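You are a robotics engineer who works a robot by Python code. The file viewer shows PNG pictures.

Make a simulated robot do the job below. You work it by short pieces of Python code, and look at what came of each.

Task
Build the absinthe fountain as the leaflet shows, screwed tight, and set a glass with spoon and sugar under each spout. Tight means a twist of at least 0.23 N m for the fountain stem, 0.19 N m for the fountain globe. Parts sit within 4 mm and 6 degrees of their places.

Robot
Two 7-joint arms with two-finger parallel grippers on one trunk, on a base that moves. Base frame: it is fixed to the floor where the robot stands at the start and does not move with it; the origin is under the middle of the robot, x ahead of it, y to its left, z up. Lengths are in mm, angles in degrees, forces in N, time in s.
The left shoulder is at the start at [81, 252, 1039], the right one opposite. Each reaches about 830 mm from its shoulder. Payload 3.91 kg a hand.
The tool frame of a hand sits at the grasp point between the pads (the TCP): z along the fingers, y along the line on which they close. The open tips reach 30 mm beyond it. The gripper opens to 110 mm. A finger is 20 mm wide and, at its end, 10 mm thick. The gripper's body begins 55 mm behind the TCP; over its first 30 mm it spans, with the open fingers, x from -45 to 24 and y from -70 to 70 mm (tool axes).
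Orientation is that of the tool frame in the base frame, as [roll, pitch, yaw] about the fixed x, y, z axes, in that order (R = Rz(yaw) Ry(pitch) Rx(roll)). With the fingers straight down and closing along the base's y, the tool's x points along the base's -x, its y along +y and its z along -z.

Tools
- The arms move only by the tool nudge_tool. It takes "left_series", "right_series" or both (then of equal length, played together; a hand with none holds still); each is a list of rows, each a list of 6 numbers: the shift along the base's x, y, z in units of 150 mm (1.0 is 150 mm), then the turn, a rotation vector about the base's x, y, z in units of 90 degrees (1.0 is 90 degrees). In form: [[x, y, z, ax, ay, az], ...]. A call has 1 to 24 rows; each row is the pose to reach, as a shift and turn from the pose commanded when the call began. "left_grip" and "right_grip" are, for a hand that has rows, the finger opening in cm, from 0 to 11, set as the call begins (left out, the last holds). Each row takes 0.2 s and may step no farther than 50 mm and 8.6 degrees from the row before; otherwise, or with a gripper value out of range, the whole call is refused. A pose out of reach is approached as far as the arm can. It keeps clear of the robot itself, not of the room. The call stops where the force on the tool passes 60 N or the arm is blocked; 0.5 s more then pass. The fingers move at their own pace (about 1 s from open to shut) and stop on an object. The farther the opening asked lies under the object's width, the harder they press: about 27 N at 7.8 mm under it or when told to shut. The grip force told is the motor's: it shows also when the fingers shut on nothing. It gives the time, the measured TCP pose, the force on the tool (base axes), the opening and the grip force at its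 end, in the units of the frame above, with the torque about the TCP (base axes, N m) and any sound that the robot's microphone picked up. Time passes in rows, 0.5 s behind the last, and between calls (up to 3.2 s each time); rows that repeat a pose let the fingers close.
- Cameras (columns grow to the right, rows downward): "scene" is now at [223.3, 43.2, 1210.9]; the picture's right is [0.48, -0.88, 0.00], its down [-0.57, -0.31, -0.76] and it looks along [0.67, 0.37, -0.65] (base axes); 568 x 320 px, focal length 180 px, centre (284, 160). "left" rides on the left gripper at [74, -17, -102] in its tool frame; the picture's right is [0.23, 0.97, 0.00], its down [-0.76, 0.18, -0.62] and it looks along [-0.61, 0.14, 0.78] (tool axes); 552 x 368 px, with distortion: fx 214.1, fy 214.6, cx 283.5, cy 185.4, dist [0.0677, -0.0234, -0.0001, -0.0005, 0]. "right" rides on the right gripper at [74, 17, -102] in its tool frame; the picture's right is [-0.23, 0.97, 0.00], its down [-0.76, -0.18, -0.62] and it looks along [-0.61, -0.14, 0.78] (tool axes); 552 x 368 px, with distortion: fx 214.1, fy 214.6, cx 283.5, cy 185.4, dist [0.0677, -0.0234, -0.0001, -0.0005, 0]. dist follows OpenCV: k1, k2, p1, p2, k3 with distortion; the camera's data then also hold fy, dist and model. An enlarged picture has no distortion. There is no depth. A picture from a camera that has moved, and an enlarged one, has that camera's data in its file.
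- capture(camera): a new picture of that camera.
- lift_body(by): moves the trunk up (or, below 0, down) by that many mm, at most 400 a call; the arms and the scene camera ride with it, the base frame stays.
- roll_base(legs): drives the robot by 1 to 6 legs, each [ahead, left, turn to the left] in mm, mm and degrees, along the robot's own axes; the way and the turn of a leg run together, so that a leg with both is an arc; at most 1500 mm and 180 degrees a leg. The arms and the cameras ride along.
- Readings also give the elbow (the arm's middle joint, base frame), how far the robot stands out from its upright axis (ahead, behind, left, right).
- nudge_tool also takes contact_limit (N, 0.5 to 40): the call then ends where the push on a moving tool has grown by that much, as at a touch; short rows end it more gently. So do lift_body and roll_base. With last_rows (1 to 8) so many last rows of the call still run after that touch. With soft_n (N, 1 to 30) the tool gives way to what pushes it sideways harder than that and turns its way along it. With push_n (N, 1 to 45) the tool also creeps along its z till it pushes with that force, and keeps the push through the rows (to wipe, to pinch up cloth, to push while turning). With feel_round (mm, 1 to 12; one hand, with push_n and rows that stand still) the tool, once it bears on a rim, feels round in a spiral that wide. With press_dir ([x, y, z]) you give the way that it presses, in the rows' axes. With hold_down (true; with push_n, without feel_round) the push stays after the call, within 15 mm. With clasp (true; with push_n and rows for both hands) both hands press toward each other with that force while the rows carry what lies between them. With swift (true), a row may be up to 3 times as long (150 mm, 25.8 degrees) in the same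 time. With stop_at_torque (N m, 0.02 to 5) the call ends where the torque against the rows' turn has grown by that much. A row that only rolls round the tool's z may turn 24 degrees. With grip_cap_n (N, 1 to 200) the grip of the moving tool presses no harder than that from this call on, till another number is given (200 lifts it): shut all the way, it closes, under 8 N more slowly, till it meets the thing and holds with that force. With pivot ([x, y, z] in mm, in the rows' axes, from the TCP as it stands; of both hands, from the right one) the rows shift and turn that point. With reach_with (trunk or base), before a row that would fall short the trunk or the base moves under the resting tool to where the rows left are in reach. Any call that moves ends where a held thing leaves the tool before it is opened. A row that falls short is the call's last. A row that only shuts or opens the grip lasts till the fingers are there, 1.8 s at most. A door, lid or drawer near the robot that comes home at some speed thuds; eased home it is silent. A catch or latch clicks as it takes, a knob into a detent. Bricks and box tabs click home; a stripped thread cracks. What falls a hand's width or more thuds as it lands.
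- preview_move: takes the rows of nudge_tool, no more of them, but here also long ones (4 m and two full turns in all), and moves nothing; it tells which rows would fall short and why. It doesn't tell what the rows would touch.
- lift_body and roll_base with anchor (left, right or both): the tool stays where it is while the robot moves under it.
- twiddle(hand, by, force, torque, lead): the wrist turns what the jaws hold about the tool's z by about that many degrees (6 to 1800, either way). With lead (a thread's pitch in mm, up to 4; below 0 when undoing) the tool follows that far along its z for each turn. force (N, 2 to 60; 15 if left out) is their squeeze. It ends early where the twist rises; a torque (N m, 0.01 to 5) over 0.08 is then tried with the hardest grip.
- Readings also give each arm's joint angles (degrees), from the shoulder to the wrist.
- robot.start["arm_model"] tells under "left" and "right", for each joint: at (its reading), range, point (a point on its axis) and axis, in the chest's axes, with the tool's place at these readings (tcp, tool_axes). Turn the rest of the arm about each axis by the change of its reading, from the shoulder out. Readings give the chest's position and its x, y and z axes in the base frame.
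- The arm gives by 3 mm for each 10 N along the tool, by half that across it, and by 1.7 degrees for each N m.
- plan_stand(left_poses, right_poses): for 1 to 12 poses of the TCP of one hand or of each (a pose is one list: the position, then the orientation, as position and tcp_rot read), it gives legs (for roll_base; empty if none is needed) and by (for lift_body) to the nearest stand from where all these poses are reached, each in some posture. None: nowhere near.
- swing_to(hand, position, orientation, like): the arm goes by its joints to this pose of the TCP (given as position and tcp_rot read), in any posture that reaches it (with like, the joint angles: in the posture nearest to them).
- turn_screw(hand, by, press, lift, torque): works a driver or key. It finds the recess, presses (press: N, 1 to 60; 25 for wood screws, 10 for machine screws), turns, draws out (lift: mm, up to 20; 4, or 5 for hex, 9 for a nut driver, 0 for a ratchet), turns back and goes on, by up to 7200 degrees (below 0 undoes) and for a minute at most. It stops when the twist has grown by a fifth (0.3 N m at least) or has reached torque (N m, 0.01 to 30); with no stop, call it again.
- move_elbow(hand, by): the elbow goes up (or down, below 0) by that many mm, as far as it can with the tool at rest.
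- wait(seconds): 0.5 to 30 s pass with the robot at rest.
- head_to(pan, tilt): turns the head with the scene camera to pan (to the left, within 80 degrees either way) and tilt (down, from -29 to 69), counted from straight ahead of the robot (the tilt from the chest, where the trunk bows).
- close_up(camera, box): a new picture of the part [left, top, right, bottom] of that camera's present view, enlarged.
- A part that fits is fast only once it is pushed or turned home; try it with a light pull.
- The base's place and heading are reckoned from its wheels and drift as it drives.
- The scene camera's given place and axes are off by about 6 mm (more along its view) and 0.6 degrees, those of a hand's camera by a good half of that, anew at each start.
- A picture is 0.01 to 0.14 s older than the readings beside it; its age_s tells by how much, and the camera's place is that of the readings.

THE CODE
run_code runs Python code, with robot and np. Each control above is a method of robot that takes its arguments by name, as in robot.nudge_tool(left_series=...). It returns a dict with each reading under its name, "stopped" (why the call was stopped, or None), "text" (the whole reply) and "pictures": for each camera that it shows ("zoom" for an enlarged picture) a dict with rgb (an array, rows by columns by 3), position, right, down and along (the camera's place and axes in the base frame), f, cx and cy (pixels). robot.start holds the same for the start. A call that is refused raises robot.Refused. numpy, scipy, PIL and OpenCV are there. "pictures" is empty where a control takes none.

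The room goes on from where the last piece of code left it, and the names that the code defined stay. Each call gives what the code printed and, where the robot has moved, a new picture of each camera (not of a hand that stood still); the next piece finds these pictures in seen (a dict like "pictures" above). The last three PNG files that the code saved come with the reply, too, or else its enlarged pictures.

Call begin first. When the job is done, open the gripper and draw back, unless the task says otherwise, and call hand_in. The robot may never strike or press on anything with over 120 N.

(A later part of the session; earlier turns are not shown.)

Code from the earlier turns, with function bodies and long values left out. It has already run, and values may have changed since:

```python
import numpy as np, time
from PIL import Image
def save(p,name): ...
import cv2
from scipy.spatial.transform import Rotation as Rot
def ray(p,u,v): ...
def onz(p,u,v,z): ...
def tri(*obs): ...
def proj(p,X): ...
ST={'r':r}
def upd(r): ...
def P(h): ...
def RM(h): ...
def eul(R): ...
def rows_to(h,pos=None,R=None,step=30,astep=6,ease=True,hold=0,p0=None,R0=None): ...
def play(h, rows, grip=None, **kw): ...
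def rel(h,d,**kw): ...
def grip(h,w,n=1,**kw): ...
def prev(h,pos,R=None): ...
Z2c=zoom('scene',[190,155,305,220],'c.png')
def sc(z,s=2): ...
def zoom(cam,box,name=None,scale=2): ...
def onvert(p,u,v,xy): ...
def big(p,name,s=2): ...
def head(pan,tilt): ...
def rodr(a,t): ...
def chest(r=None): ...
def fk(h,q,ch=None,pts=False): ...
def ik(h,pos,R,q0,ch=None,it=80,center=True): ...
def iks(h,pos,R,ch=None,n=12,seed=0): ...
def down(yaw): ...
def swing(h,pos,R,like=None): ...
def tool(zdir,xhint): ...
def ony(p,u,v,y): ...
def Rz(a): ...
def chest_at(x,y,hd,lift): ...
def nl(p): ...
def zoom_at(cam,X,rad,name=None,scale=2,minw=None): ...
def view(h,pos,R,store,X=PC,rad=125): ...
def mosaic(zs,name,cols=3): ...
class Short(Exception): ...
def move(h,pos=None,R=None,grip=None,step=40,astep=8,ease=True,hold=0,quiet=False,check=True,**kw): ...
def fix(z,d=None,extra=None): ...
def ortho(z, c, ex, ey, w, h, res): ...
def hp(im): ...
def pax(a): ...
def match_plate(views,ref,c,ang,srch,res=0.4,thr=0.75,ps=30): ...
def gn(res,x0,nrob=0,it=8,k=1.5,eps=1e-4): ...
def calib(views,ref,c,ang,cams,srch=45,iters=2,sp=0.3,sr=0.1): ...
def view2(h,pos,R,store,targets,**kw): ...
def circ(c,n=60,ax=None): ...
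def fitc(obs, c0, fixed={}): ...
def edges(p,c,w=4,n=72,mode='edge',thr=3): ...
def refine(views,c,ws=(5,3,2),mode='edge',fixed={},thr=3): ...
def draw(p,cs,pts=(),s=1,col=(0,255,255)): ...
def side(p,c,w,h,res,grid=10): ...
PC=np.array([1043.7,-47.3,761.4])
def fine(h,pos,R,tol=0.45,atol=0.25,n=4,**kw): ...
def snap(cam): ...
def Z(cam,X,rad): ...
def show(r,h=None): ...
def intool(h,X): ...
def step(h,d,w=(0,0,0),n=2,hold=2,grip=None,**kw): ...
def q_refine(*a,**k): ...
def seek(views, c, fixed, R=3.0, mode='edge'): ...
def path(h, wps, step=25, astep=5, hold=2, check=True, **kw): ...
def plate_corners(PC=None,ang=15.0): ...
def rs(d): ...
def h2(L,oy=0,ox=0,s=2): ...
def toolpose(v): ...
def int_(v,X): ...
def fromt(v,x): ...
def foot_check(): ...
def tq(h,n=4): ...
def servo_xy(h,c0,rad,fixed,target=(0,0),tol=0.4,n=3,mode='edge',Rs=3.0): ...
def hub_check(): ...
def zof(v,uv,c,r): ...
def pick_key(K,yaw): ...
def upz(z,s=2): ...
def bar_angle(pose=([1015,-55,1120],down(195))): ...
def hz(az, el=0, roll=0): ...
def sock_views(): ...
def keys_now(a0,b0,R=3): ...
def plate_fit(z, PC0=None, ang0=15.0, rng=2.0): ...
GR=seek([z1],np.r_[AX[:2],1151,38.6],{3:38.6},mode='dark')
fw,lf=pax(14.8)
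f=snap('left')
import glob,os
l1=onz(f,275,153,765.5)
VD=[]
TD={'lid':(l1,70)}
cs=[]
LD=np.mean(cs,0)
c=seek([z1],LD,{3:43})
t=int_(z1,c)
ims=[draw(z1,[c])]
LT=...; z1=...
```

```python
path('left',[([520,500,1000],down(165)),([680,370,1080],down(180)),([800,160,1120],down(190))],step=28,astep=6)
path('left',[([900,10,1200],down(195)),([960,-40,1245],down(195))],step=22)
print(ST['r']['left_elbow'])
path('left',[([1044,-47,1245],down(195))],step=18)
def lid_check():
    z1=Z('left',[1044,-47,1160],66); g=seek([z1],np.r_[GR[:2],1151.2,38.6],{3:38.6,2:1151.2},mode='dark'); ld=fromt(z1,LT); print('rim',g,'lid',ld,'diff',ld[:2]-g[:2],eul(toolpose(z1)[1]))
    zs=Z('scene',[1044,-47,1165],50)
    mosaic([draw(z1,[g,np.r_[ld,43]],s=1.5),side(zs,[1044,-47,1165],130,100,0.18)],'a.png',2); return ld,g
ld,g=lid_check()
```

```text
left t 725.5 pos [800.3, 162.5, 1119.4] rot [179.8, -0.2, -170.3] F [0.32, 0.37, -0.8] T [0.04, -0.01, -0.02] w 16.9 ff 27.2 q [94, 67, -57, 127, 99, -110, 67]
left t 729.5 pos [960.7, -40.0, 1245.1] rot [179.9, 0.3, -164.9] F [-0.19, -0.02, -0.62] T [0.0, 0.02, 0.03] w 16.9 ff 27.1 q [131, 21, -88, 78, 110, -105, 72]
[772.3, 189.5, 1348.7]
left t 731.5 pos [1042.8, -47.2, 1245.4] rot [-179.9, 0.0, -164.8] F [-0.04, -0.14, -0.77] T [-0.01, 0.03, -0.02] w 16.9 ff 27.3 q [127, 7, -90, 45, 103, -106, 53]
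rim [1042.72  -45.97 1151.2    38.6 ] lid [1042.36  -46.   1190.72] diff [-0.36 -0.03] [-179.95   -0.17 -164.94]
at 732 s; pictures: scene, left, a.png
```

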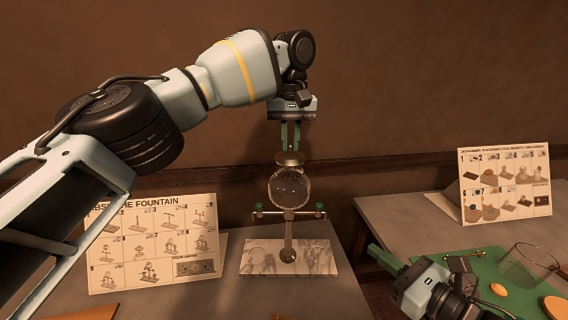

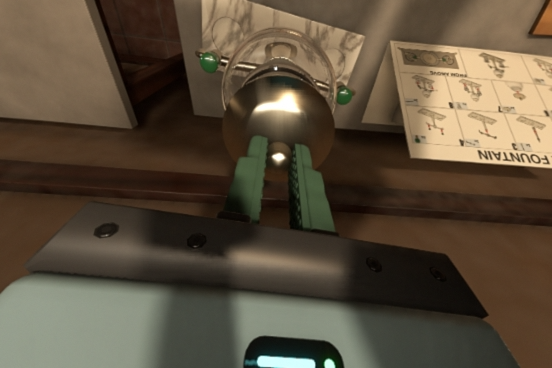

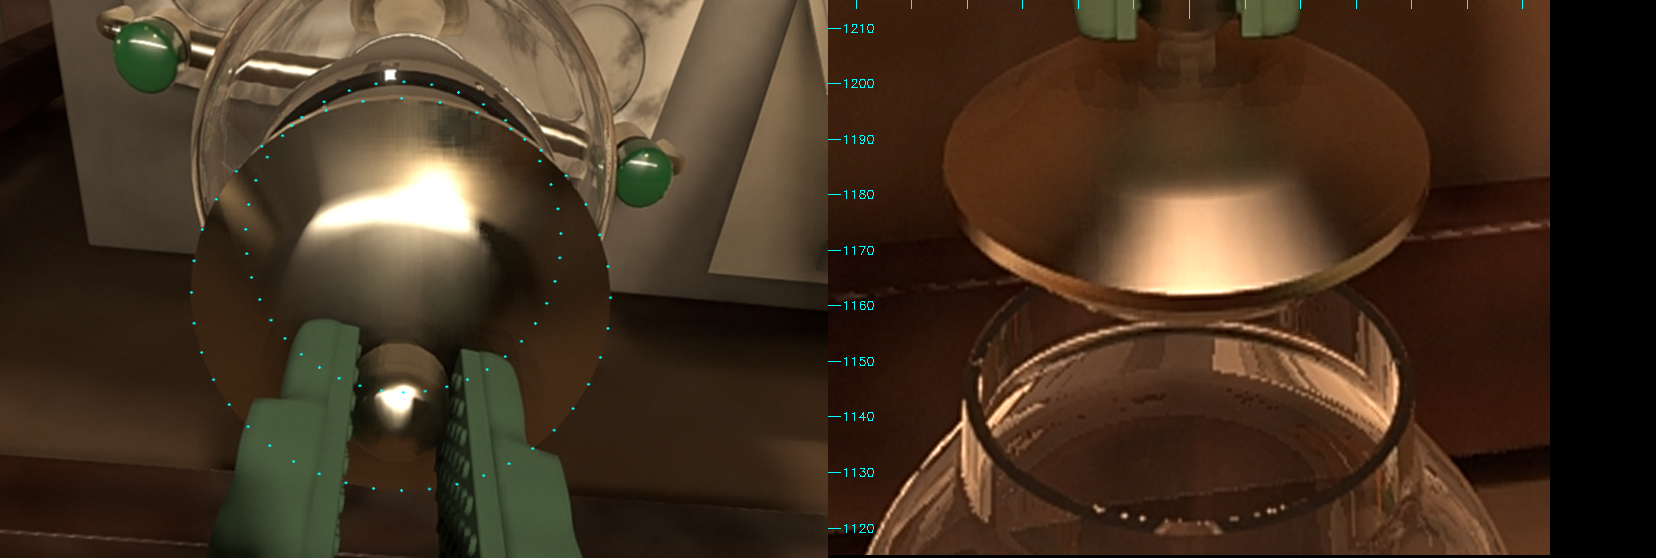

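```python
show(step('left',[0.3,0,-22],n=8,hold=3),'left')
r=step('left',[0,0,-19],n=19,hold=0,contact_limit=3); show(r,'left')
show(upd(robot.wait(seconds=0.6)),'left')
z1=Z('left',[1044,-47,1160],66); print('lid',fromt(z1,LT)); zs=Z('scene',[1044,-47,1165],50)
mosaic([draw(z1,[],s=1.5),side(zs,[1044,-47,1150],130,100,0.18)],'a.png',2)
```

```text
left t 733.8 pos [1044.3, -47.6, 1224.6] rot [-179.8, 0.0, -164.8] F [-0.49, 0.28, -0.89] T [0.0, 0.02, 0.01] w 16.9 ff 26.8 q [125, 8, -90, 49, 102, -105, 54]
left t 738.5 pos [1043.0, -48.5, 1207.4] rot [-179.8, 0.1, -164.8] F [-0.7, 0.7, 0.1] T [0.02, -0.04, 0.01] w 16.9 ff 26.9 q [125, 9, -92, 52, 104, -102, 56]
  STOP: stopped in row 19 (left hand): the force on the tool changed by as much as was asked; the commanded pose now lies on the row's line, as far along as the tool got {'stopped in row 19 (left hand)': "the force on the tool changed by as much as was asked; the commanded pose now lies on the row's line, as far along as the tool got"}
left t 739.1 pos [1043.0, -48.5, 1207.4] rot [-179.8, 0.1, -164.8] F [0.04, -0.12, -0.06] T [0.02, -0.04, 0.02] w 16.9 ff 26.9 q [125, 9, -92, 52, 104, -102, 56]
lid [1043.27  -47.42 1153.51]
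at 739 s; pictures: scene, left, a.png
```

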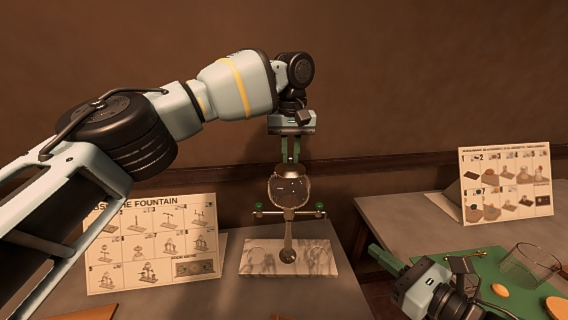

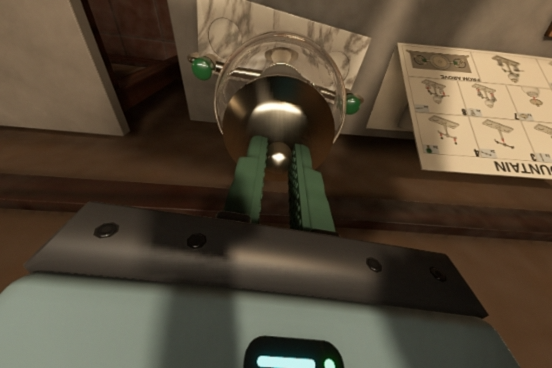

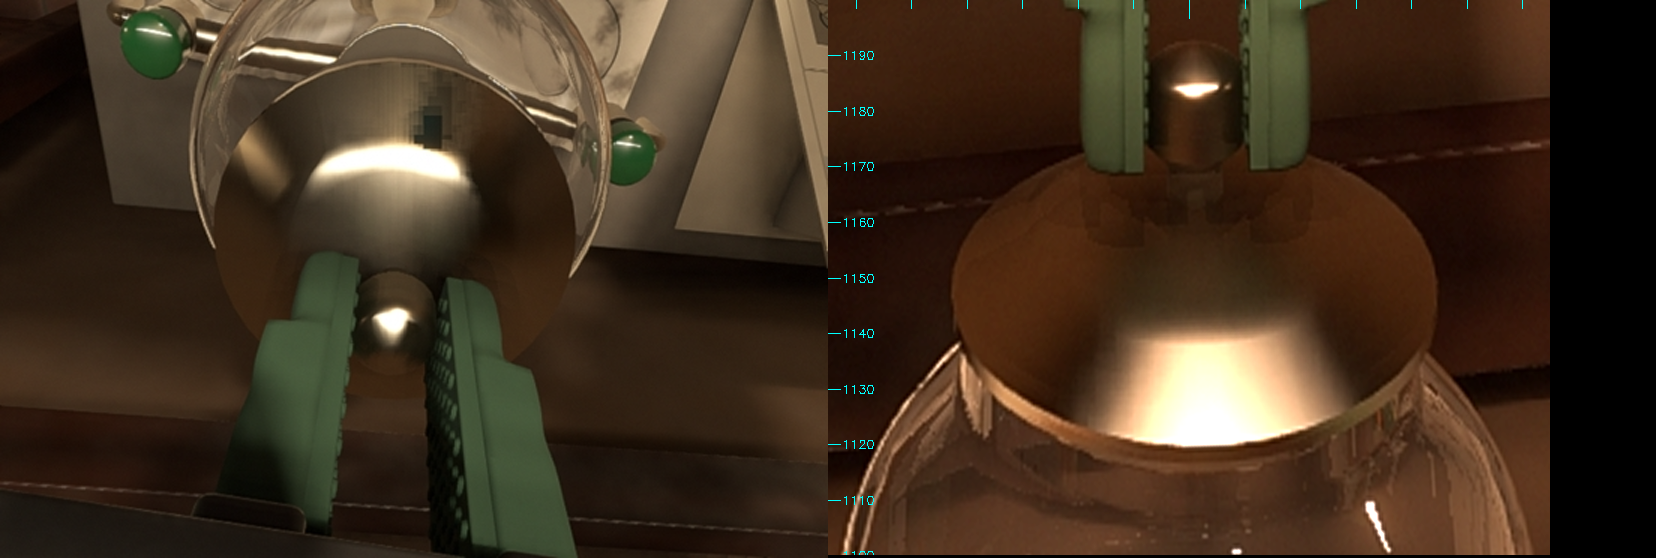

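```python
grip('left',45,n=2)
move('left',P('left')+[0,0,35],down(195),step=15,quiet=True,hold=2)
z1=Z('left',[1044,-47,1153],66); c=seek([z1],[1043.5,-47,1153.5,43],{3:43}); print('lid',c)
path('left',[([960,-40,1240],down(195)),([880,40,1160],down(195)),([780,190,1060],down(195))],step=30)
VG=[]
TGl={'g1':([615,225,820],90),'g2':([635,70,820],90)}
view2('left',[760,180,1040],down(170),VG,TGl)
mosaic([draw(z1,[c]),VG[0]['full'],VG[0]['g1'],VG[0]['g2']],'a.png',2)
```

```text
left t 739.8 pos [1043.2, -48.3, 1207.5] rot [-179.8, -0.6, -164.8] F [-0.1, -0.09, -0.03] T [0.05, 0.04, -0.01] w 44.6 ff 0.1 q [125, 9, -92, 51, 104, -103, 55]
lid [1043.49  -48.18 1154.14   43.  ]
left t 745.3 pos [778.5, 192.9, 1059.5] rot [-179.5, 0.0, -165.0] F [-0.25, 0.05, 0.08] T [0.0, 0.01, -0.04] w 44.6 ff 0.0 q [116, 79, -94, 132, 95, -92, 65]
[ 761.8  179.  1040.6] [179.9   0.  170.1] [112, 80, -94, 136, 92, -90, 44]
at 747 s; pictures: scene, left, a.png
```

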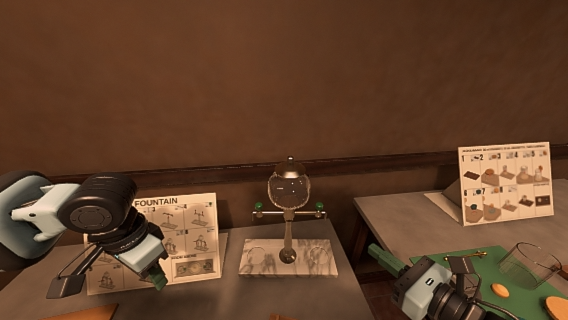

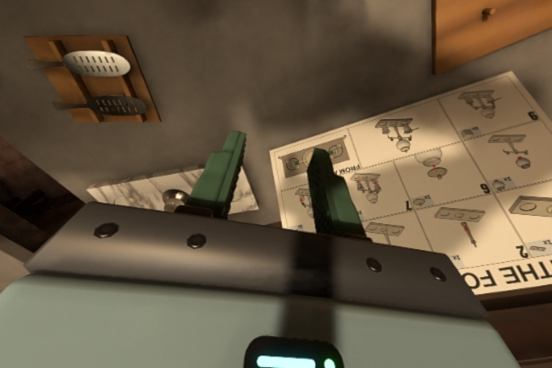

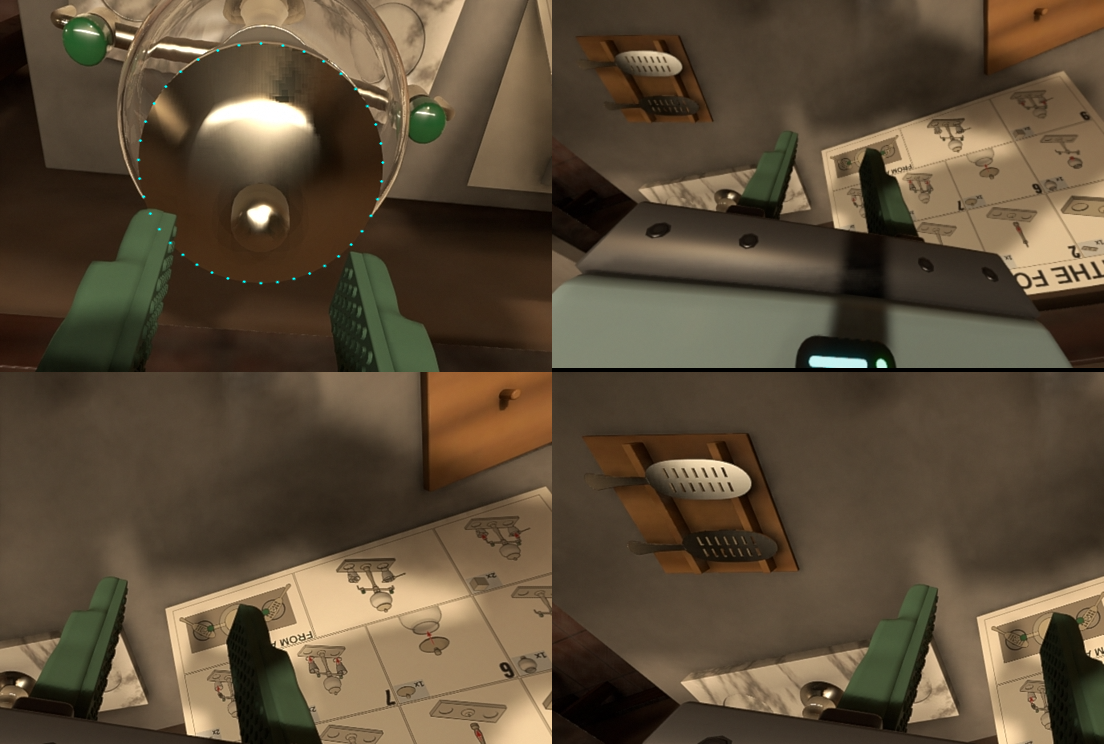

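```python
VG=[]
move('left',[760,180,1060],down(90),quiet=True)
view2('left',[750,170,1050],down(20),VG,TGl)
view2('left',[700,300,1020],down(55),VG,TGl)
view2('left',[800,40,1020],down(-15),VG,TGl)
mosaic([v[k] for k in ('g1','g2') for v in VG],'a.png',3)
```

```text
[ 751.   171.1 1050. ] [179.9  -0.4  20. ] [114, 80, -92, 139, 94, -92, -104]
[ 699.5  299.7 1020.4] [179.9   0.2  54.7] [113, 105, -98, 134, 88, -90, -99]
[ 800.3   39.8 1020.6] [-179.8    0.   -14.6] [114, 50, -98, 132, 91, -85, -116]
at 761 s; pictures: scene, left, a.png
```

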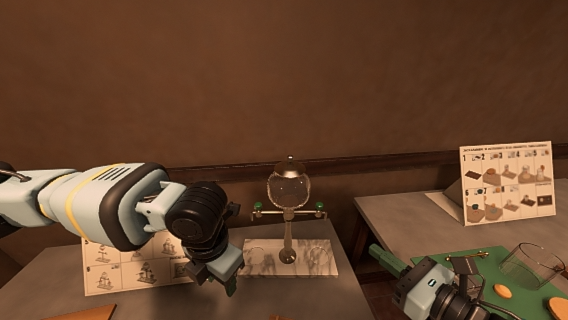

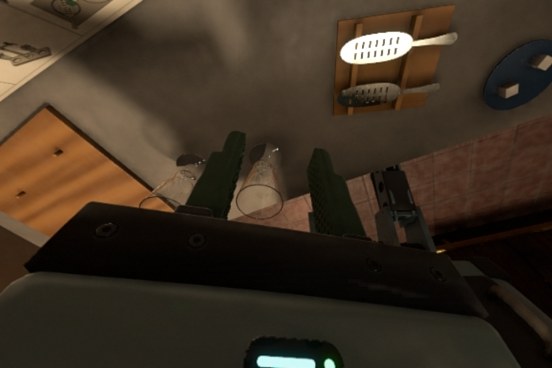

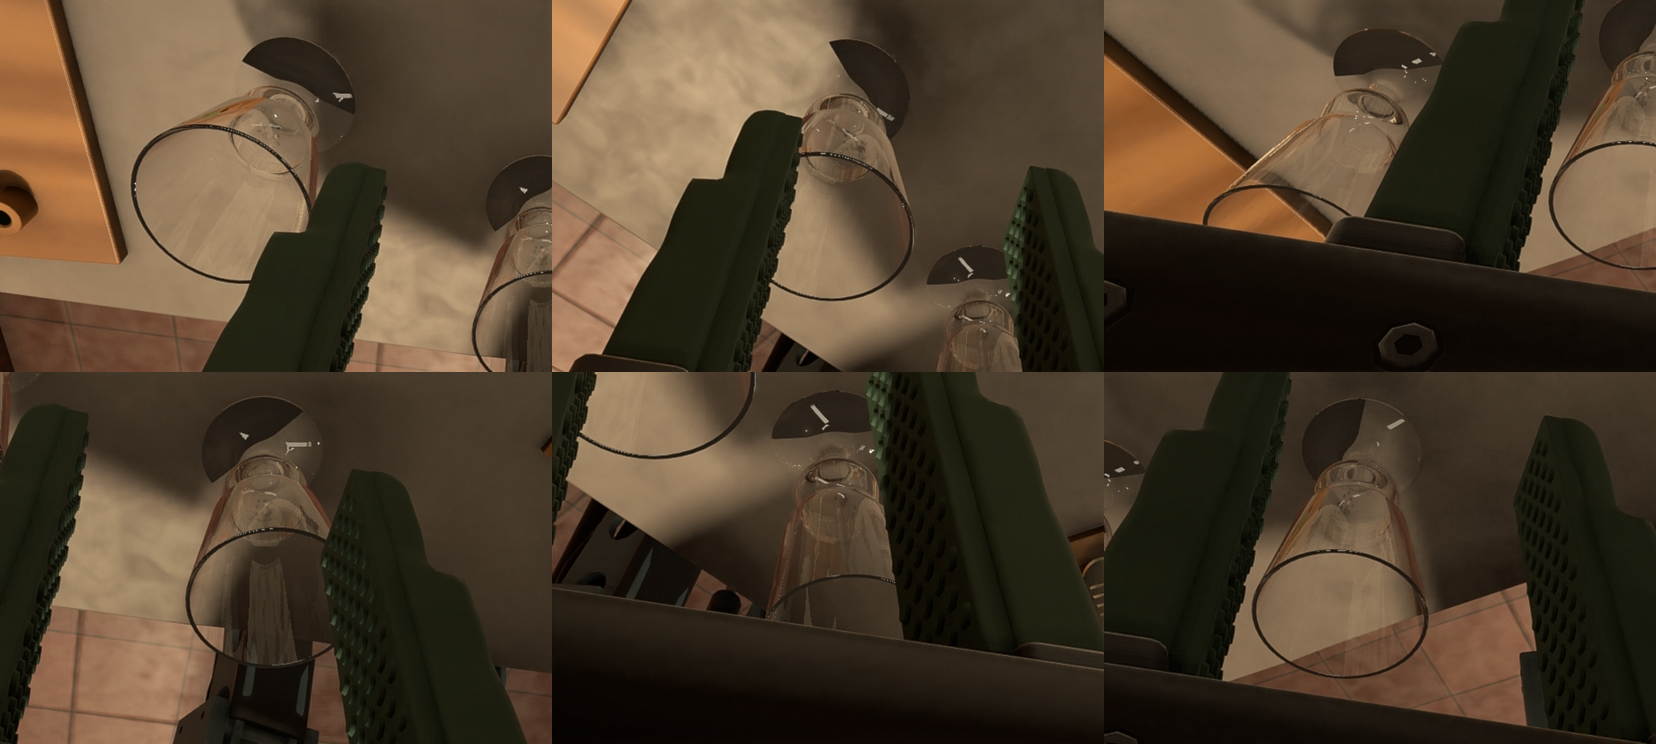

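```python
G1,e=fitc([(VG[0]['g1'],[(133,190),(205,125),(306,205),(225,281),(160,248)]),(VG[1]['g1'],[(260,153),(361,230),(280,299),(330,182),(222,283)]),(VG[2]['g1'],[(100,220),(150,185),(200,195)])],[610,225,870,36]); print(G1,e)
G2,e=fitc([(VG[0]['g2'],[(187,230),(275,158),(270,293),(215,178)]),(VG[1]['g2'],[(221,238),(290,203),(335,208)]),(VG[2]['g2'],[(150,240),(230,179),(322,243),(240,305)])],[630,70,870,36]); print(G2,e)
G1=refine([v['g1'] for v in VG],G1,ws=(3,2),mode='dark'); G2=refine([v['g2'] for v in VG],G2,ws=(3,2),mode='dark')
F1,e=fitc([(VG[0]['g1'],[(243,61),(290,38),(345,70),(355,110)]),(VG[1]['g1'],[(278,42),(330,52),(357,100)]),(VG[2]['g1'],[(230,70),(280,29),(330,55)])],[610,225,745,32]); print(F1,e)
F2,e=fitc([(VG[0]['g2'],[(203,80),(262,25),(302,38),(212,110)]),(VG[1]['g2'],[(220,64),(282,19),(315,28)]),(VG[2]['g2'],[(198,75),(258,27),(315,65),(210,107)])],[630,70,745,32]); print(F2,e)
gz=dict(sc(Z2c)); gz['rgb']=cv2.resize(Z2c['rgb'],None,fx=2,fy=2,interpolation=cv2.INTER_CUBIC); gz['cam']='scene'; gz=fix(gz)
g_,e=fitc([(gz,[(693,222),(815,141),(937,218),(815,299)])],G2,{2:G2[2]}); print(g_,e)
Image.fromarray(side(gz,np.r_[g_[:2],805],110,170,0.2)).save('b.png')
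VSp=[]
TS={'sp':([790,-130,760],100),'su':([790,-320,760],55)}
view2('left',[790,-120,980],down(15),VSp,TS,grip=80)
view2('left',[810,-200,980],down(95),VSp,TS)
mosaic([draw(v[k],[G1,G2,F1,F2]) for k,v in (('g1',VG[0]),('g2',VG[2]))]+[v[k] for v in VSp for k in ('sp','su')],'a.png',2)
```

```text
[630.68 231.59 877.94  35.67] 0.1388636655952147
[648.37  79.06 876.47  35.77] 0.13067658007866267
circle [630.81 231.42 877.02  35.84] err 0.2 [51, 27, 26]
circle [648.55  79.14 876.54  35.85] err 0.114 [49, 13, 71]
[631.31 231.37 744.89  32.28] 0.25420504427631585
[648.76  78.81 744.37  32.77] 0.1541804694318198
[648.82  73.78 876.54  36.27] 0.13863967271343874
[ 789.6 -122.5  979.2] [-180.    -0.1   14.8] [107, 20, -98, 121, 85, -83, -67]
[ 811.1 -198.   977.4] [-179.9   -0.1   95.1] [104, 7, -95, 107, 86, -86, 12]
at 767 s; pictures: scene, left, b.png, a.png
```

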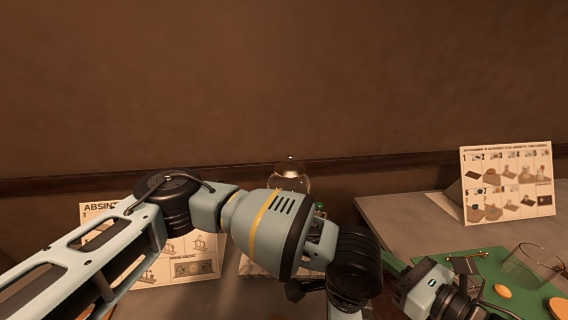

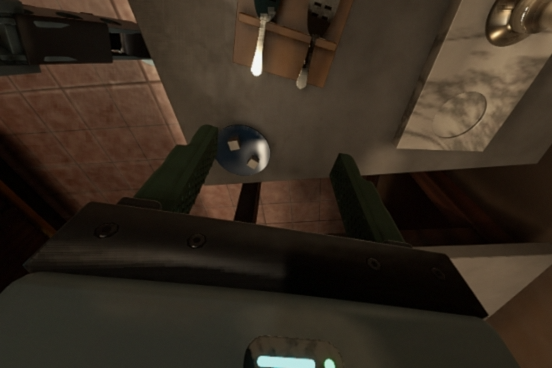

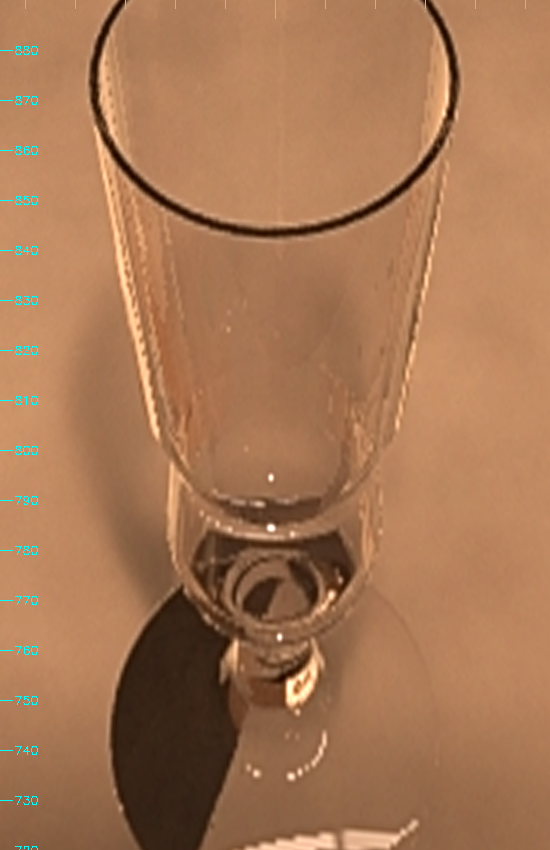

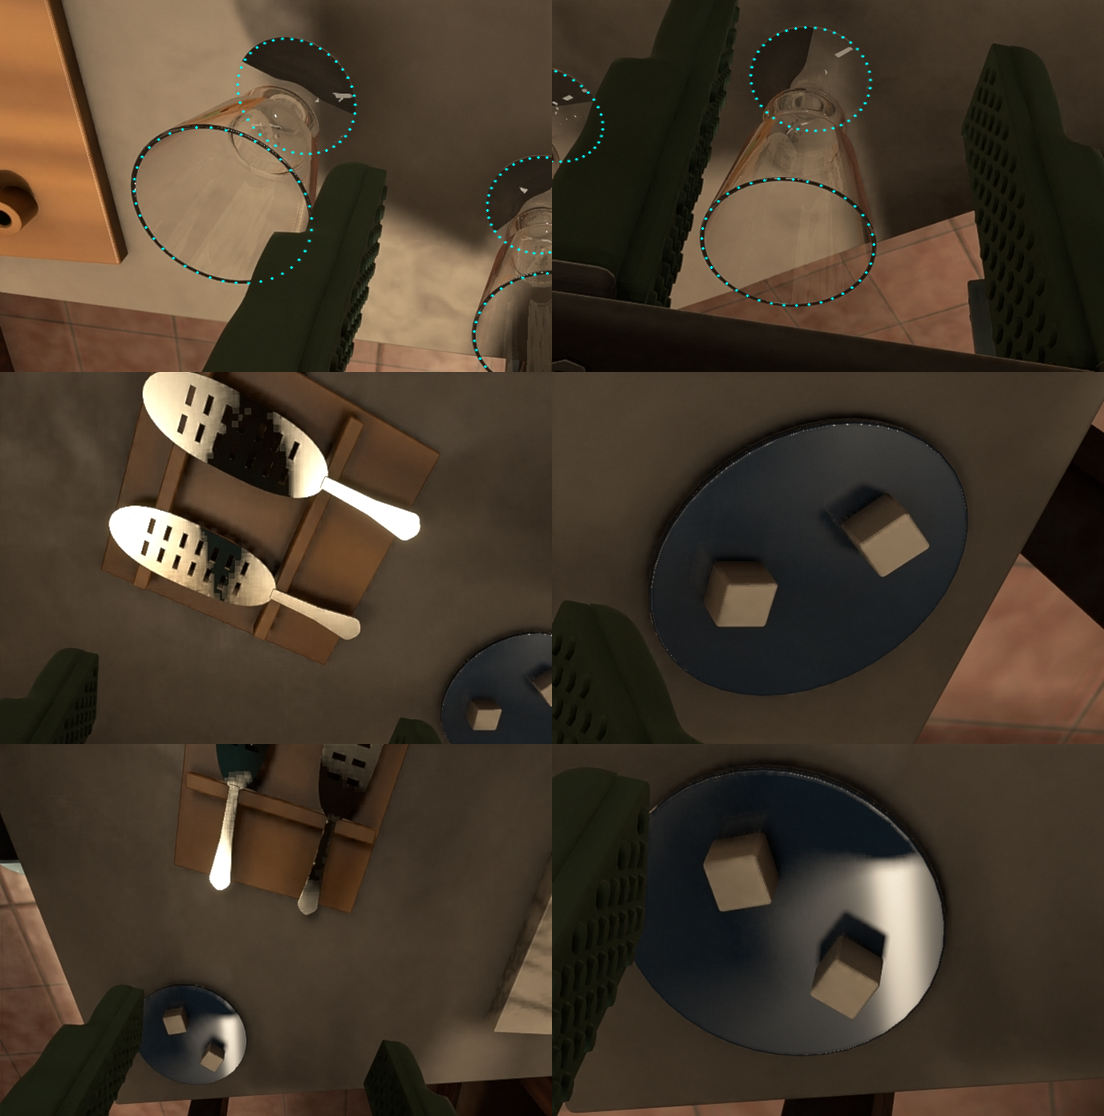

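```python
RL=PC+lf*120; RR_=PC-lf*120; print(RL,RR_)
for n,p,R in [('g1 az-20',[631,231,852],hz(-20,20)),('g1 az-50',[631,231,852],hz(-50,20)),('g2 az-30',[648.6,79,852],hz(-30,20)),('g2 az-55',[648.6,79,852],hz(-55,20)),('L az0',np.r_[RL[:2],870],hz(0,20)),('R az0',np.r_[RR_[:2],870],hz(0,20))]:
    print(n)
    for o in iks('left',p,R,n=9): print('   ',o[0].round(),round(o[1]),o[2].round())
```

```text
[1013.05   68.72  761.4 ] [1074.35 -163.32  761.4 ]
g1 az-20
    [  -1.   93.  -74.  122. -101.  -64.  -31.] 22 [ 471.  416. 1200.]
    [-36.   3.  41. 122. -73.  54. -89.] 22 [232. 104. 999.]
    [155.  87. 129. 122.  80.  66. 149.] 15 [ 479.  416. 1199.]
g1 az-50
    [-32.  21.  39. 111. -66.  75. -97.] 33 [265. 208. 999.]
    [ -12.   97.  -55.  111. -135.  -56.   -7.] 29 [ 490.  416. 1221.]
    [151.  81. 139. 111.  48.  58. 170.] 2 [ 507.  416. 1222.]
g2 az-30
    [ -9.  76. -58. 133.  88.  43. 120.] 11 [ 437.  397. 1116.]
    [ -2.  77. -66. 133. -91. -46. -61.] 11 [ 447.  399. 1117.]
    [-46.  19.   9. 133. -78.  25. -93.] 11 [ 214.  178. 1047.]
    [161. 105. 132. 133.  87.  40. 120.] 9 [ 421.  394. 1115.]
g2 az-55
    [  21.   84.  -80.  128. -126.  -29.  -26.] 16 [ 477.  410. 1154.]
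    [-37.  25.  15. 128. -77.  51. -92.] 16 [ 254.  218. 1017.]
    [ 23.  84. -83. 128.  55.  29. 154.] 16 [ 478.  411. 1154.]
    [ -41.   46.    5.  128.  -57.   31. -106.] 16 [ 293.  313. 1070.]
    [168.  98. 135. 128.  47.  25. 160.] 2 [ 455.  408. 1148.]
L az0
    [ 51.  42. -66. 103. -24. -51. -95.] 41 [ 632.  292. 1000.]
    [ 45.  40. -58. 103. 157.  49.  78.] 7 [616. 282. 981.]
R az0
    [ 63.   4. -76.  72. -25. -61. -94.] 27 [731.  92. 988.]
    [ 43.  -8. -41.  72. 137.  46.  60.] 15 [652.  26. 931.]
at 767 s; pictures: none, as the robot has not moved
```

```python
def sim(h,wps,q0=None,n=8):
    q=np.array(q0 if q0 is not None else ST['r'][h+'_joint angles'],float); p0,R0=P(h),RM(h)
    for p,R in wps:
        p=np.array(p,float); mm=99
        for s in np.linspace(0,1,n+1)[1:]:
            q,e,m=ik(h,p0+s*(p-p0),Rot.from_rotvec(s*(R*R0.inv()).as_rotvec())*R0,q,it=16); mm=min(mm,m)
        print(p,q.round(),'err',round(e,1),'margin',round(mm),'elbow',fk(h,q,pts=True)[2][3].round()); p0,R0=p,R
G1p=np.r_[G1[:2],852.]; Rg1=hz(-50,20); zg1=Rg1.apply([0,0,1])
W=[([800,-20,1020],down(20)),([830,60,1010],hz(0,50)),([780,200,1010],hz(-15,35)),([640,300,1000],hz(-45,25)),(G1p-zg1*95+[0,0,30],Rg1)]
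sim('left',W)
path('left',W[:1],step=30,astep=7)
path('right',[([980,-380,1040],hz(60,15)),([1040,-390,1000],hz(72,22))],step=25)
path('left',W[1:3],step=28,astep=6)
path('left',W[3:4],step=28,astep=6)
print(ST['r']['left_elbow'])
```

```text
[ 800.  -20. 1020.] [113.  39. -97. 129.  91. -85. -73.] err 0.0 margin 15 elbow [ 752.  284. 1238.]
[ 830.   60. 1010.] [100.  60. -99. 144.  35. -85. -89.] err 37.8 margin 0 elbow [ 662.  365. 1187.]
[ 780.  200. 1010.] [  66.  108.  -82.  144.    3.  -25. -101.] err 40.3 margin 0 elbow [ 413.  404. 1269.]
[ 640.  300. 1000.] [  92.  131. -112.  121.  -15.   50. -115.] err 0.0 margin 0 elbow [ 279.  341. 1257.]
[573.42 299.81 914.49] [ 102.  129. -135.  108.  -14.   61. -134.] err 0.0 margin 12 elbow [ 278.  344. 1212.]
left t 770.7 pos [798.5, -19.2, 1020.6] rot [179.7, -0.1, 19.7] F [-0.51, 0.01, -0.37] T [-0.02, -0.04, 0.01] w 79.9 ff 0.1 q [110, 40, -94, 130, 90, -87, -74]
right t 773.8 pos [1040.5, -390.3, 999.9] rot [-179.7, -67.9, 72.0] F [0.19, 0.02, 0.01] T [0.0, 0.02, 0.01] w 0.0 ff 20.2 q [114, 55, -126, 85, 9, 38, -111]
Traceback (most recent call last):
  File "code106", line 13, in <module>
    path('left',W[1:3],step=28,astep=6)
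    ~~~~^^^^^^^^^^^^^^^^^^^^^^^^^^^^^^^
  File "code42", line 20, in path
    if 'short' in t and 'would fall short' in t: raise Short('preview: '+t)
                                                 ^^^^^^^^^^^^^^^^^^^^^^^^^^
Short: preview: left hand would fall short: row 7, 8, 9, 10, 11, 12, 13, 14, 15, 16, 17, 18 (row 7: joint 4 at its end (1 is at the shoulder); short by 5.0 mm and 3.0 degrees; the last pose is in reach with the trunk moved by -300.0 mm; with reach_with the robot looks for a place from which the rows are in reach)
at 774 s; pictures: scene, right, left
```

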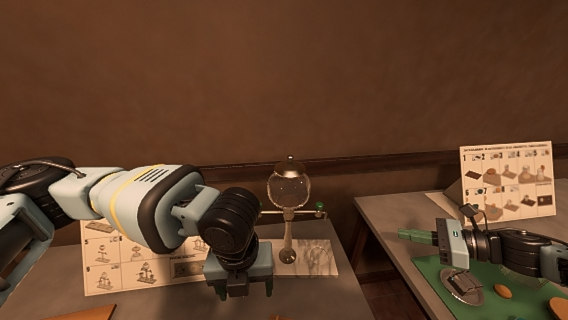

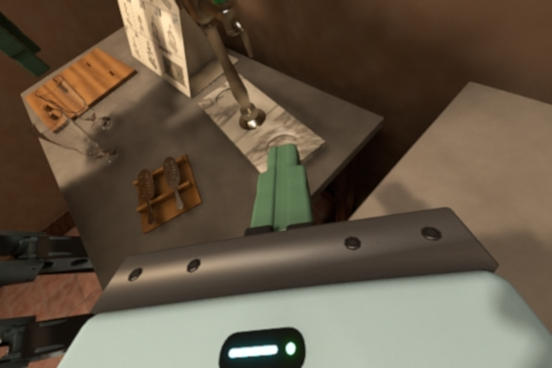

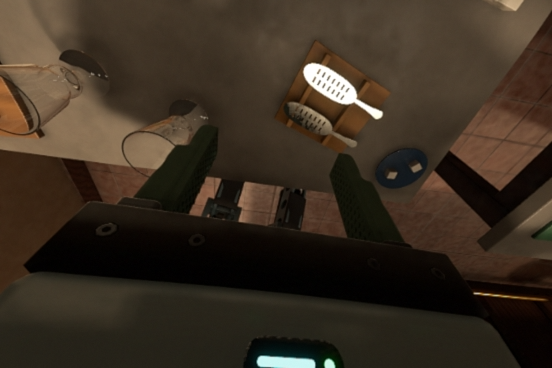

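```python
W=[([850,-10,990],hz(10,70)),([920,10,960],hz(0,30)),([860,130,945],hz(-20,20)),([720,240,945],hz(-42,20)),([640,290,945],hz(-50,20)),(G1p-zg1*100+[0,0,25],Rg1)]
sim('left',W)
def prevpath(h,wps,n=4):
    p0,R0=P(h),RM(h); rows=[]; pa,Ra=p0,R0
    n=max(1,min(n,24//len(wps)))
    for p,R in wps:
        for s in np.linspace(0,1,n+1)[1:]:
            pp=pa+s*(np.array(p)-pa); RR=Rot.from_rotvec(s*(R*Ra.inv()).as_rotvec())*Ra
            rows.append([float(x) for x in np.r_[(pp-p0)/150,(RR*R0.inv()).as_rotvec()/(np.pi/2)]])
        pa,Ra=np.array(p,float),R
    return robot.preview_move(**{h+'_series':rows})['text']
print(prevpath('left',W))
```

```text
[850. -10. 990.] [ 109.   38. -101.  131.   65.  -85.  -78.] err 0.0 margin 13 elbow [ 755.  282. 1218.]
[920.  10. 960.] [ 82.  45. -97. 131.   0. -83. -87.] err 0.0 margin 10 elbow [ 705.  311. 1103.]
[860. 130. 945.] [ 52.  80. -77. 133. -36. -34. -78.] err 0.0 margin 8 elbow [ 522.  409. 1147.]
[720. 240. 945.] [  15.  109.  -66.  123. -126.  -46.    2.] err 0.0 margin 10 elbow [ 484.  407. 1297.]
[640. 290. 945.] [ -13.  117.  -62.  114. -130.  -73.   -4.] err 0.0 margin 22 elbow [ 546.  396. 1316.]
[570.4  303.41 911.2 ] [ -18.  109.  -67.  107. -133.  -79.  -10.] err 0.0 margin 31 elbow [ 525.  410. 1275.]
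every row is in reach
at 774 s; pictures: scene
```

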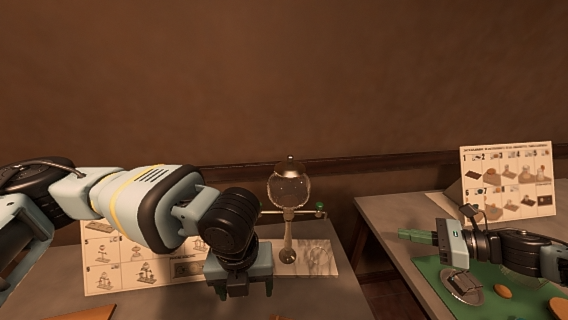

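```python
path('left',W[:2],step=25,astep=6,hold=3)
zl=Z('left',PC,150); pf=plate_fit(zl,ang0=14.8); print('plate',pf)
zr_=Z('left',RL,50); rl=seek([zr_],np.r_[RL[:2],761.4,34],{2:761.4}); print(rl,RL)
ims=[draw(zl,[np.r_[RL,34],np.r_[RR_,34]],plate_corners(ang=14.8)),draw(zr_,[rl])]
path('left',W[2:5],step=22,astep=5)
print(ST['r']['left_elbow'])
path('left',W[5:],step=15,astep=5,hold=3); grip('left',100)
z1=Z('left',G1[:3],60); c=seek([z1],G1,{3:35.85},mode='dark',R=4); print(c,int_(z1,c))
mosaic(ims+[draw(z1,[c])],'a.png',3)
```

```text
left t 777.2 pos [920.8, 10.4, 960.7] rot [179.5, -59.7, 0.6] F [0.2, -0.12, -0.18] T [0.01, -0.01, 0.03] w 79.9 ff 0.0 q [102, 41, -118, 131, 4, -82, -71]
plate (array([1043.68,  -44.91,   14.9 ]), 117, np.float64(0.21425445832474566))
[1011.86   69.05  761.4    34.  ] [1013.05   68.72  761.4 ]
left t 782.1 pos [639.8, 289.7, 944.7] rot [-179.3, -69.9, -50.7] F [-0.38, 0.0, 0.39] T [-0.04, -0.01, 0.0] w 79.9 ff 0.1 q [46, 112, -98, 113, -154, -57, 18]
[418.1, 398.2, 1298.4]
left t 784.6 pos [571.0, 301.9, 912.1] rot [-179.8, -70.4, -50.1] F [-0.15, 0.06, -0.2] T [0.02, -0.02, 0.0] w 79.9 ff 0.1 q [43, 108, -110, 107, -152, -67, 6]
left t 785.2 pos [571.0, 301.8, 912.1] rot [-179.8, -70.4, -50.1] F [0.0, -0.14, 0.06] T [0.06, -0.01, 0.01] w 99.8 ff 0.0 q [43, 108, -110, 107, -152, -67, 6]
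[628.25 231.95 874.8   35.85] [-3.41  0.72 98.58]
at 785 s; pictures: scene, left, a.png
```

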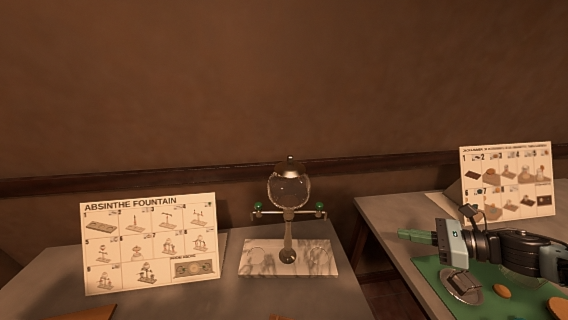

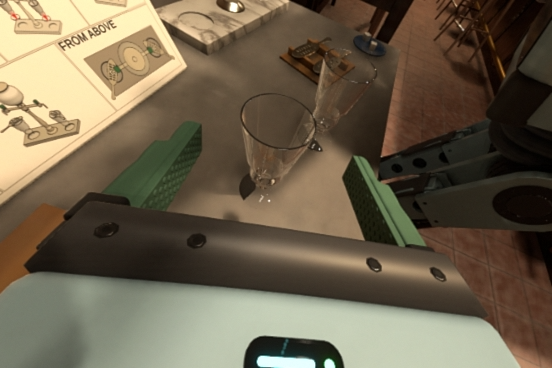

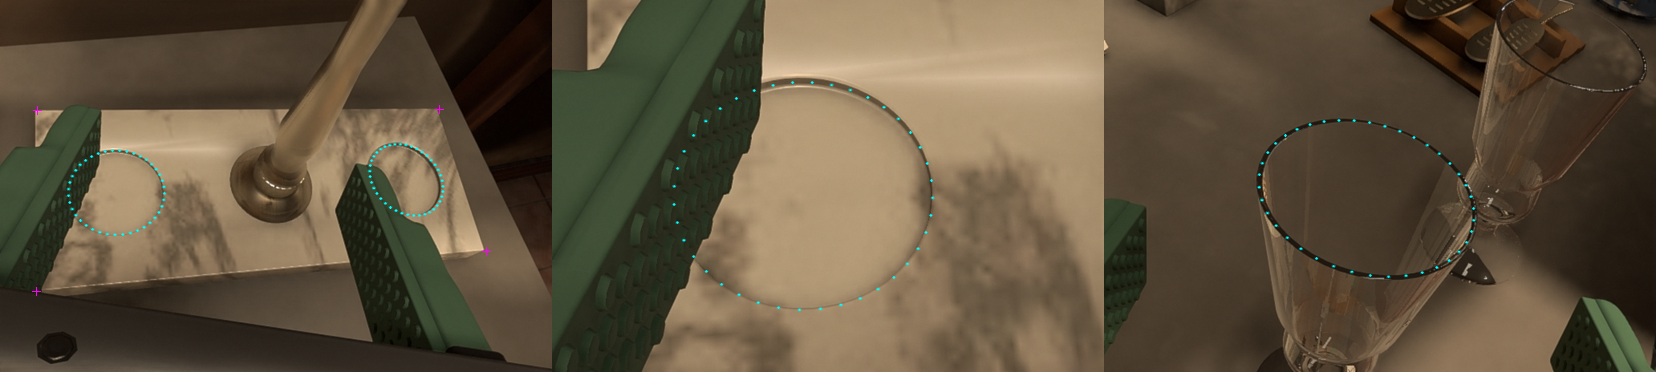

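```python
def to_glass(G,Rg,back,dz=0,h='left'):
    z1=Z(h,G[:3],62); c=seek([z1],G,{3:35.85},mode='dark',R=3); p,R=toolpose(z1)
    assert np.linalg.norm(c[:3]-G[:3])<6,(c,G)
    tgt=c[:3]-[0,0,25]-Rg.apply([0,0,back])+[0,0,dz]; w=np.degrees((Rg*R.inv()).as_rotvec()); d=tgt-p
    print('rim',c,'in tool',int_(z1,c),'step',d,w)
    if np.linalg.norm(d)>0.7 or np.linalg.norm(w)>0.35:
        r=step(h,d,w if np.linalg.norm(w)>0.3 else (0,0,0),n=max(2,int(np.linalg.norm(d)/7)),hold=3); show(r,h)
        assert not r['stopped'] and not any('out of reach' in k for k in r)
    return c,z1
c,z1=to_glass(c,Rg1,45,5)
c,z1=to_glass(c,Rg1,0)
c,z1=to_glass(c,Rg1,0)
z1=Z('left',c[:3],62); c=seek([z1],c,{3:35.85},mode='dark',R=3); t=int_(z1,c); print(c,t,eul(toolpose(z1)[1]))
mosaic([draw(z1,[c],s=2)],'a.png',1)
```

```text
rim [628.26 231.92 874.77  35.85] in tool [-3.43  0.74 98.62] step [ 31.22 -38.34 -40.99] [ 0.28  0.22 -0.01]
left t 787.7 pos [601.8, 263.4, 871.3] rot [179.7, -70.0, -49.7] F [-0.42, 0.37, -0.02] T [0.0, -0.01, -0.05] w 99.8 ff 0.1 q [44, 101, -109, 108, -147, -59, 2]
rim [629.83 230.97 875.72  35.85] in tool [18.95 -0.3  39.44] step [ 28.17 -33.19 -20.64] [0.03 0.05 0.07]
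left t 789.6 pos [630.9, 232.5, 850.2] rot [179.8, -70.0, -49.7] F [-0.32, 0.04, -0.11] T [0.0, 0.0, 0.0] w 99.8 ff 0.1 q [45, 96, -108, 110, -143, -52, -1]
rim [629.5  230.93 876.15  35.85] in tool [23.71  1.74 -8.73] step [-1.36 -1.    0.27] [ 0.1  -0.08 -0.13]
left t 790.7 pos [628.7, 231.3, 849.5] rot [179.7, -70.0, -49.6] F [-0.15, 0.37, -0.21] T [0.01, 0.01, -0.04] w 99.8 ff 0.1 q [45, 96, -108, 110, -143, -52, -1]
[628.65 231.53 875.28  35.85] [ 24.17  -0.37 -10.7 ] [179.74 -70.06 -49.75]
at 791 s; pictures: scene, left, a.png
```

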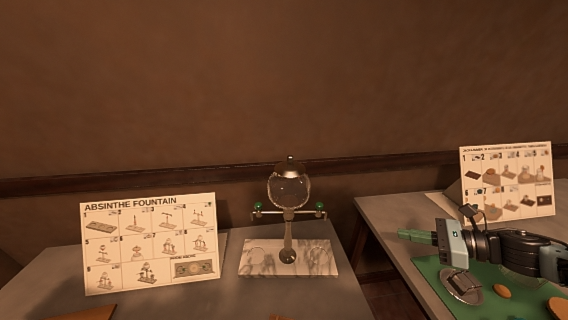

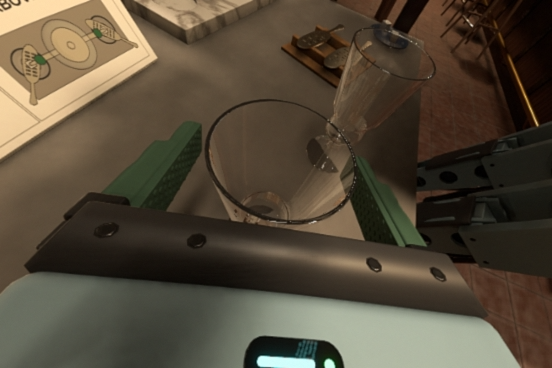

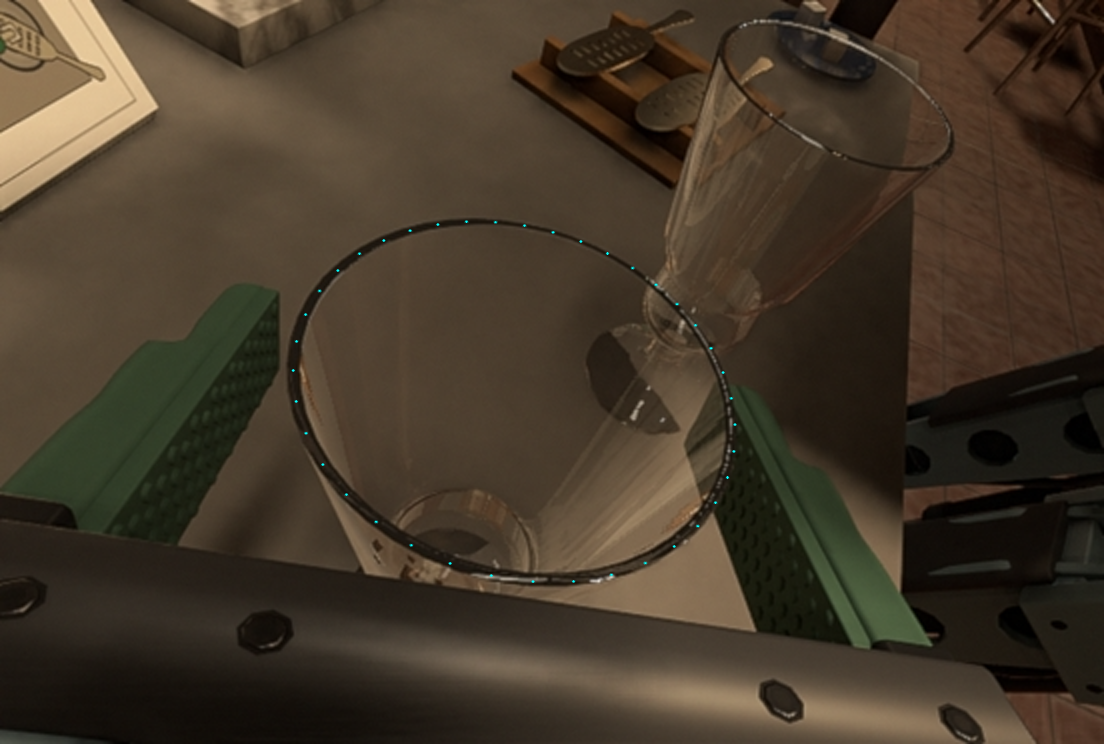

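```python
def take_glass(c,t):
    zb=Z('left',fromt(Z('left',c[:3],62),t)-[0,0,15],62)
    grip('left',77,n=2); grip('left',0,n=3,grip_cap_n=15)
    show(step('left',[0,0,6],n=4,hold=3),'left')
    show(step('left',[0,0,30],n=6,hold=3),'left')
    za=Z('left',P('left')+[0,0,10],62); c1=seek([za],np.r_[fromt(za,t),35.85],{3:35.85},mode='dark',R=3); t1=int_(za,c1); print(t,t1,eul(toolpose(za)[1]))
    mosaic([draw(zb,[c],s=1.5),draw(za,[c1],s=1.5)],'a.png',2); return t1
GT1=take_glass(c,t)
```

```text
left t 791.5 pos [628.7, 231.3, 849.5] rot [179.7, -70.0, -49.6] F [0.14, 0.19, -0.04] T [-0.02, 0.03, 0.01] w 76.8 ff 0.0 q [45, 96, -108, 110, -143, -52, -1]
left t 792.9 pos [628.9, 231.5, 849.5] rot [179.5, -70.0, -49.5] F [0.13, 0.1, 0.03] T [-0.02, 0.06, 0.01] w 68.5 ff 13.4 q [45, 96, -108, 110, -143, -52, -1]
left t 794.4 pos [628.6, 230.4, 854.1] rot [179.6, -70.1, -49.6] F [0.17, 0.23, -2.68] T [0.0, -0.01, 0.0] w 68.5 ff 13.0 q [45, 97, -107, 111, -143, -52, -1]
left t 796.3 pos [627.4, 229.4, 886.1] rot [179.6, -70.1, -49.6] F [0.06, -0.12, -1.92] T [0.01, 0.04, 0.02] w 68.5 ff 13.6 q [44, 102, -105, 116, -146, -50, 2]
[ 24.17  -0.37 -10.7 ] [ 24.08   0.09 -10.31] [179.54 -70.06 -49.53]
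at 796 s; pictures: scene, left, a.png
```

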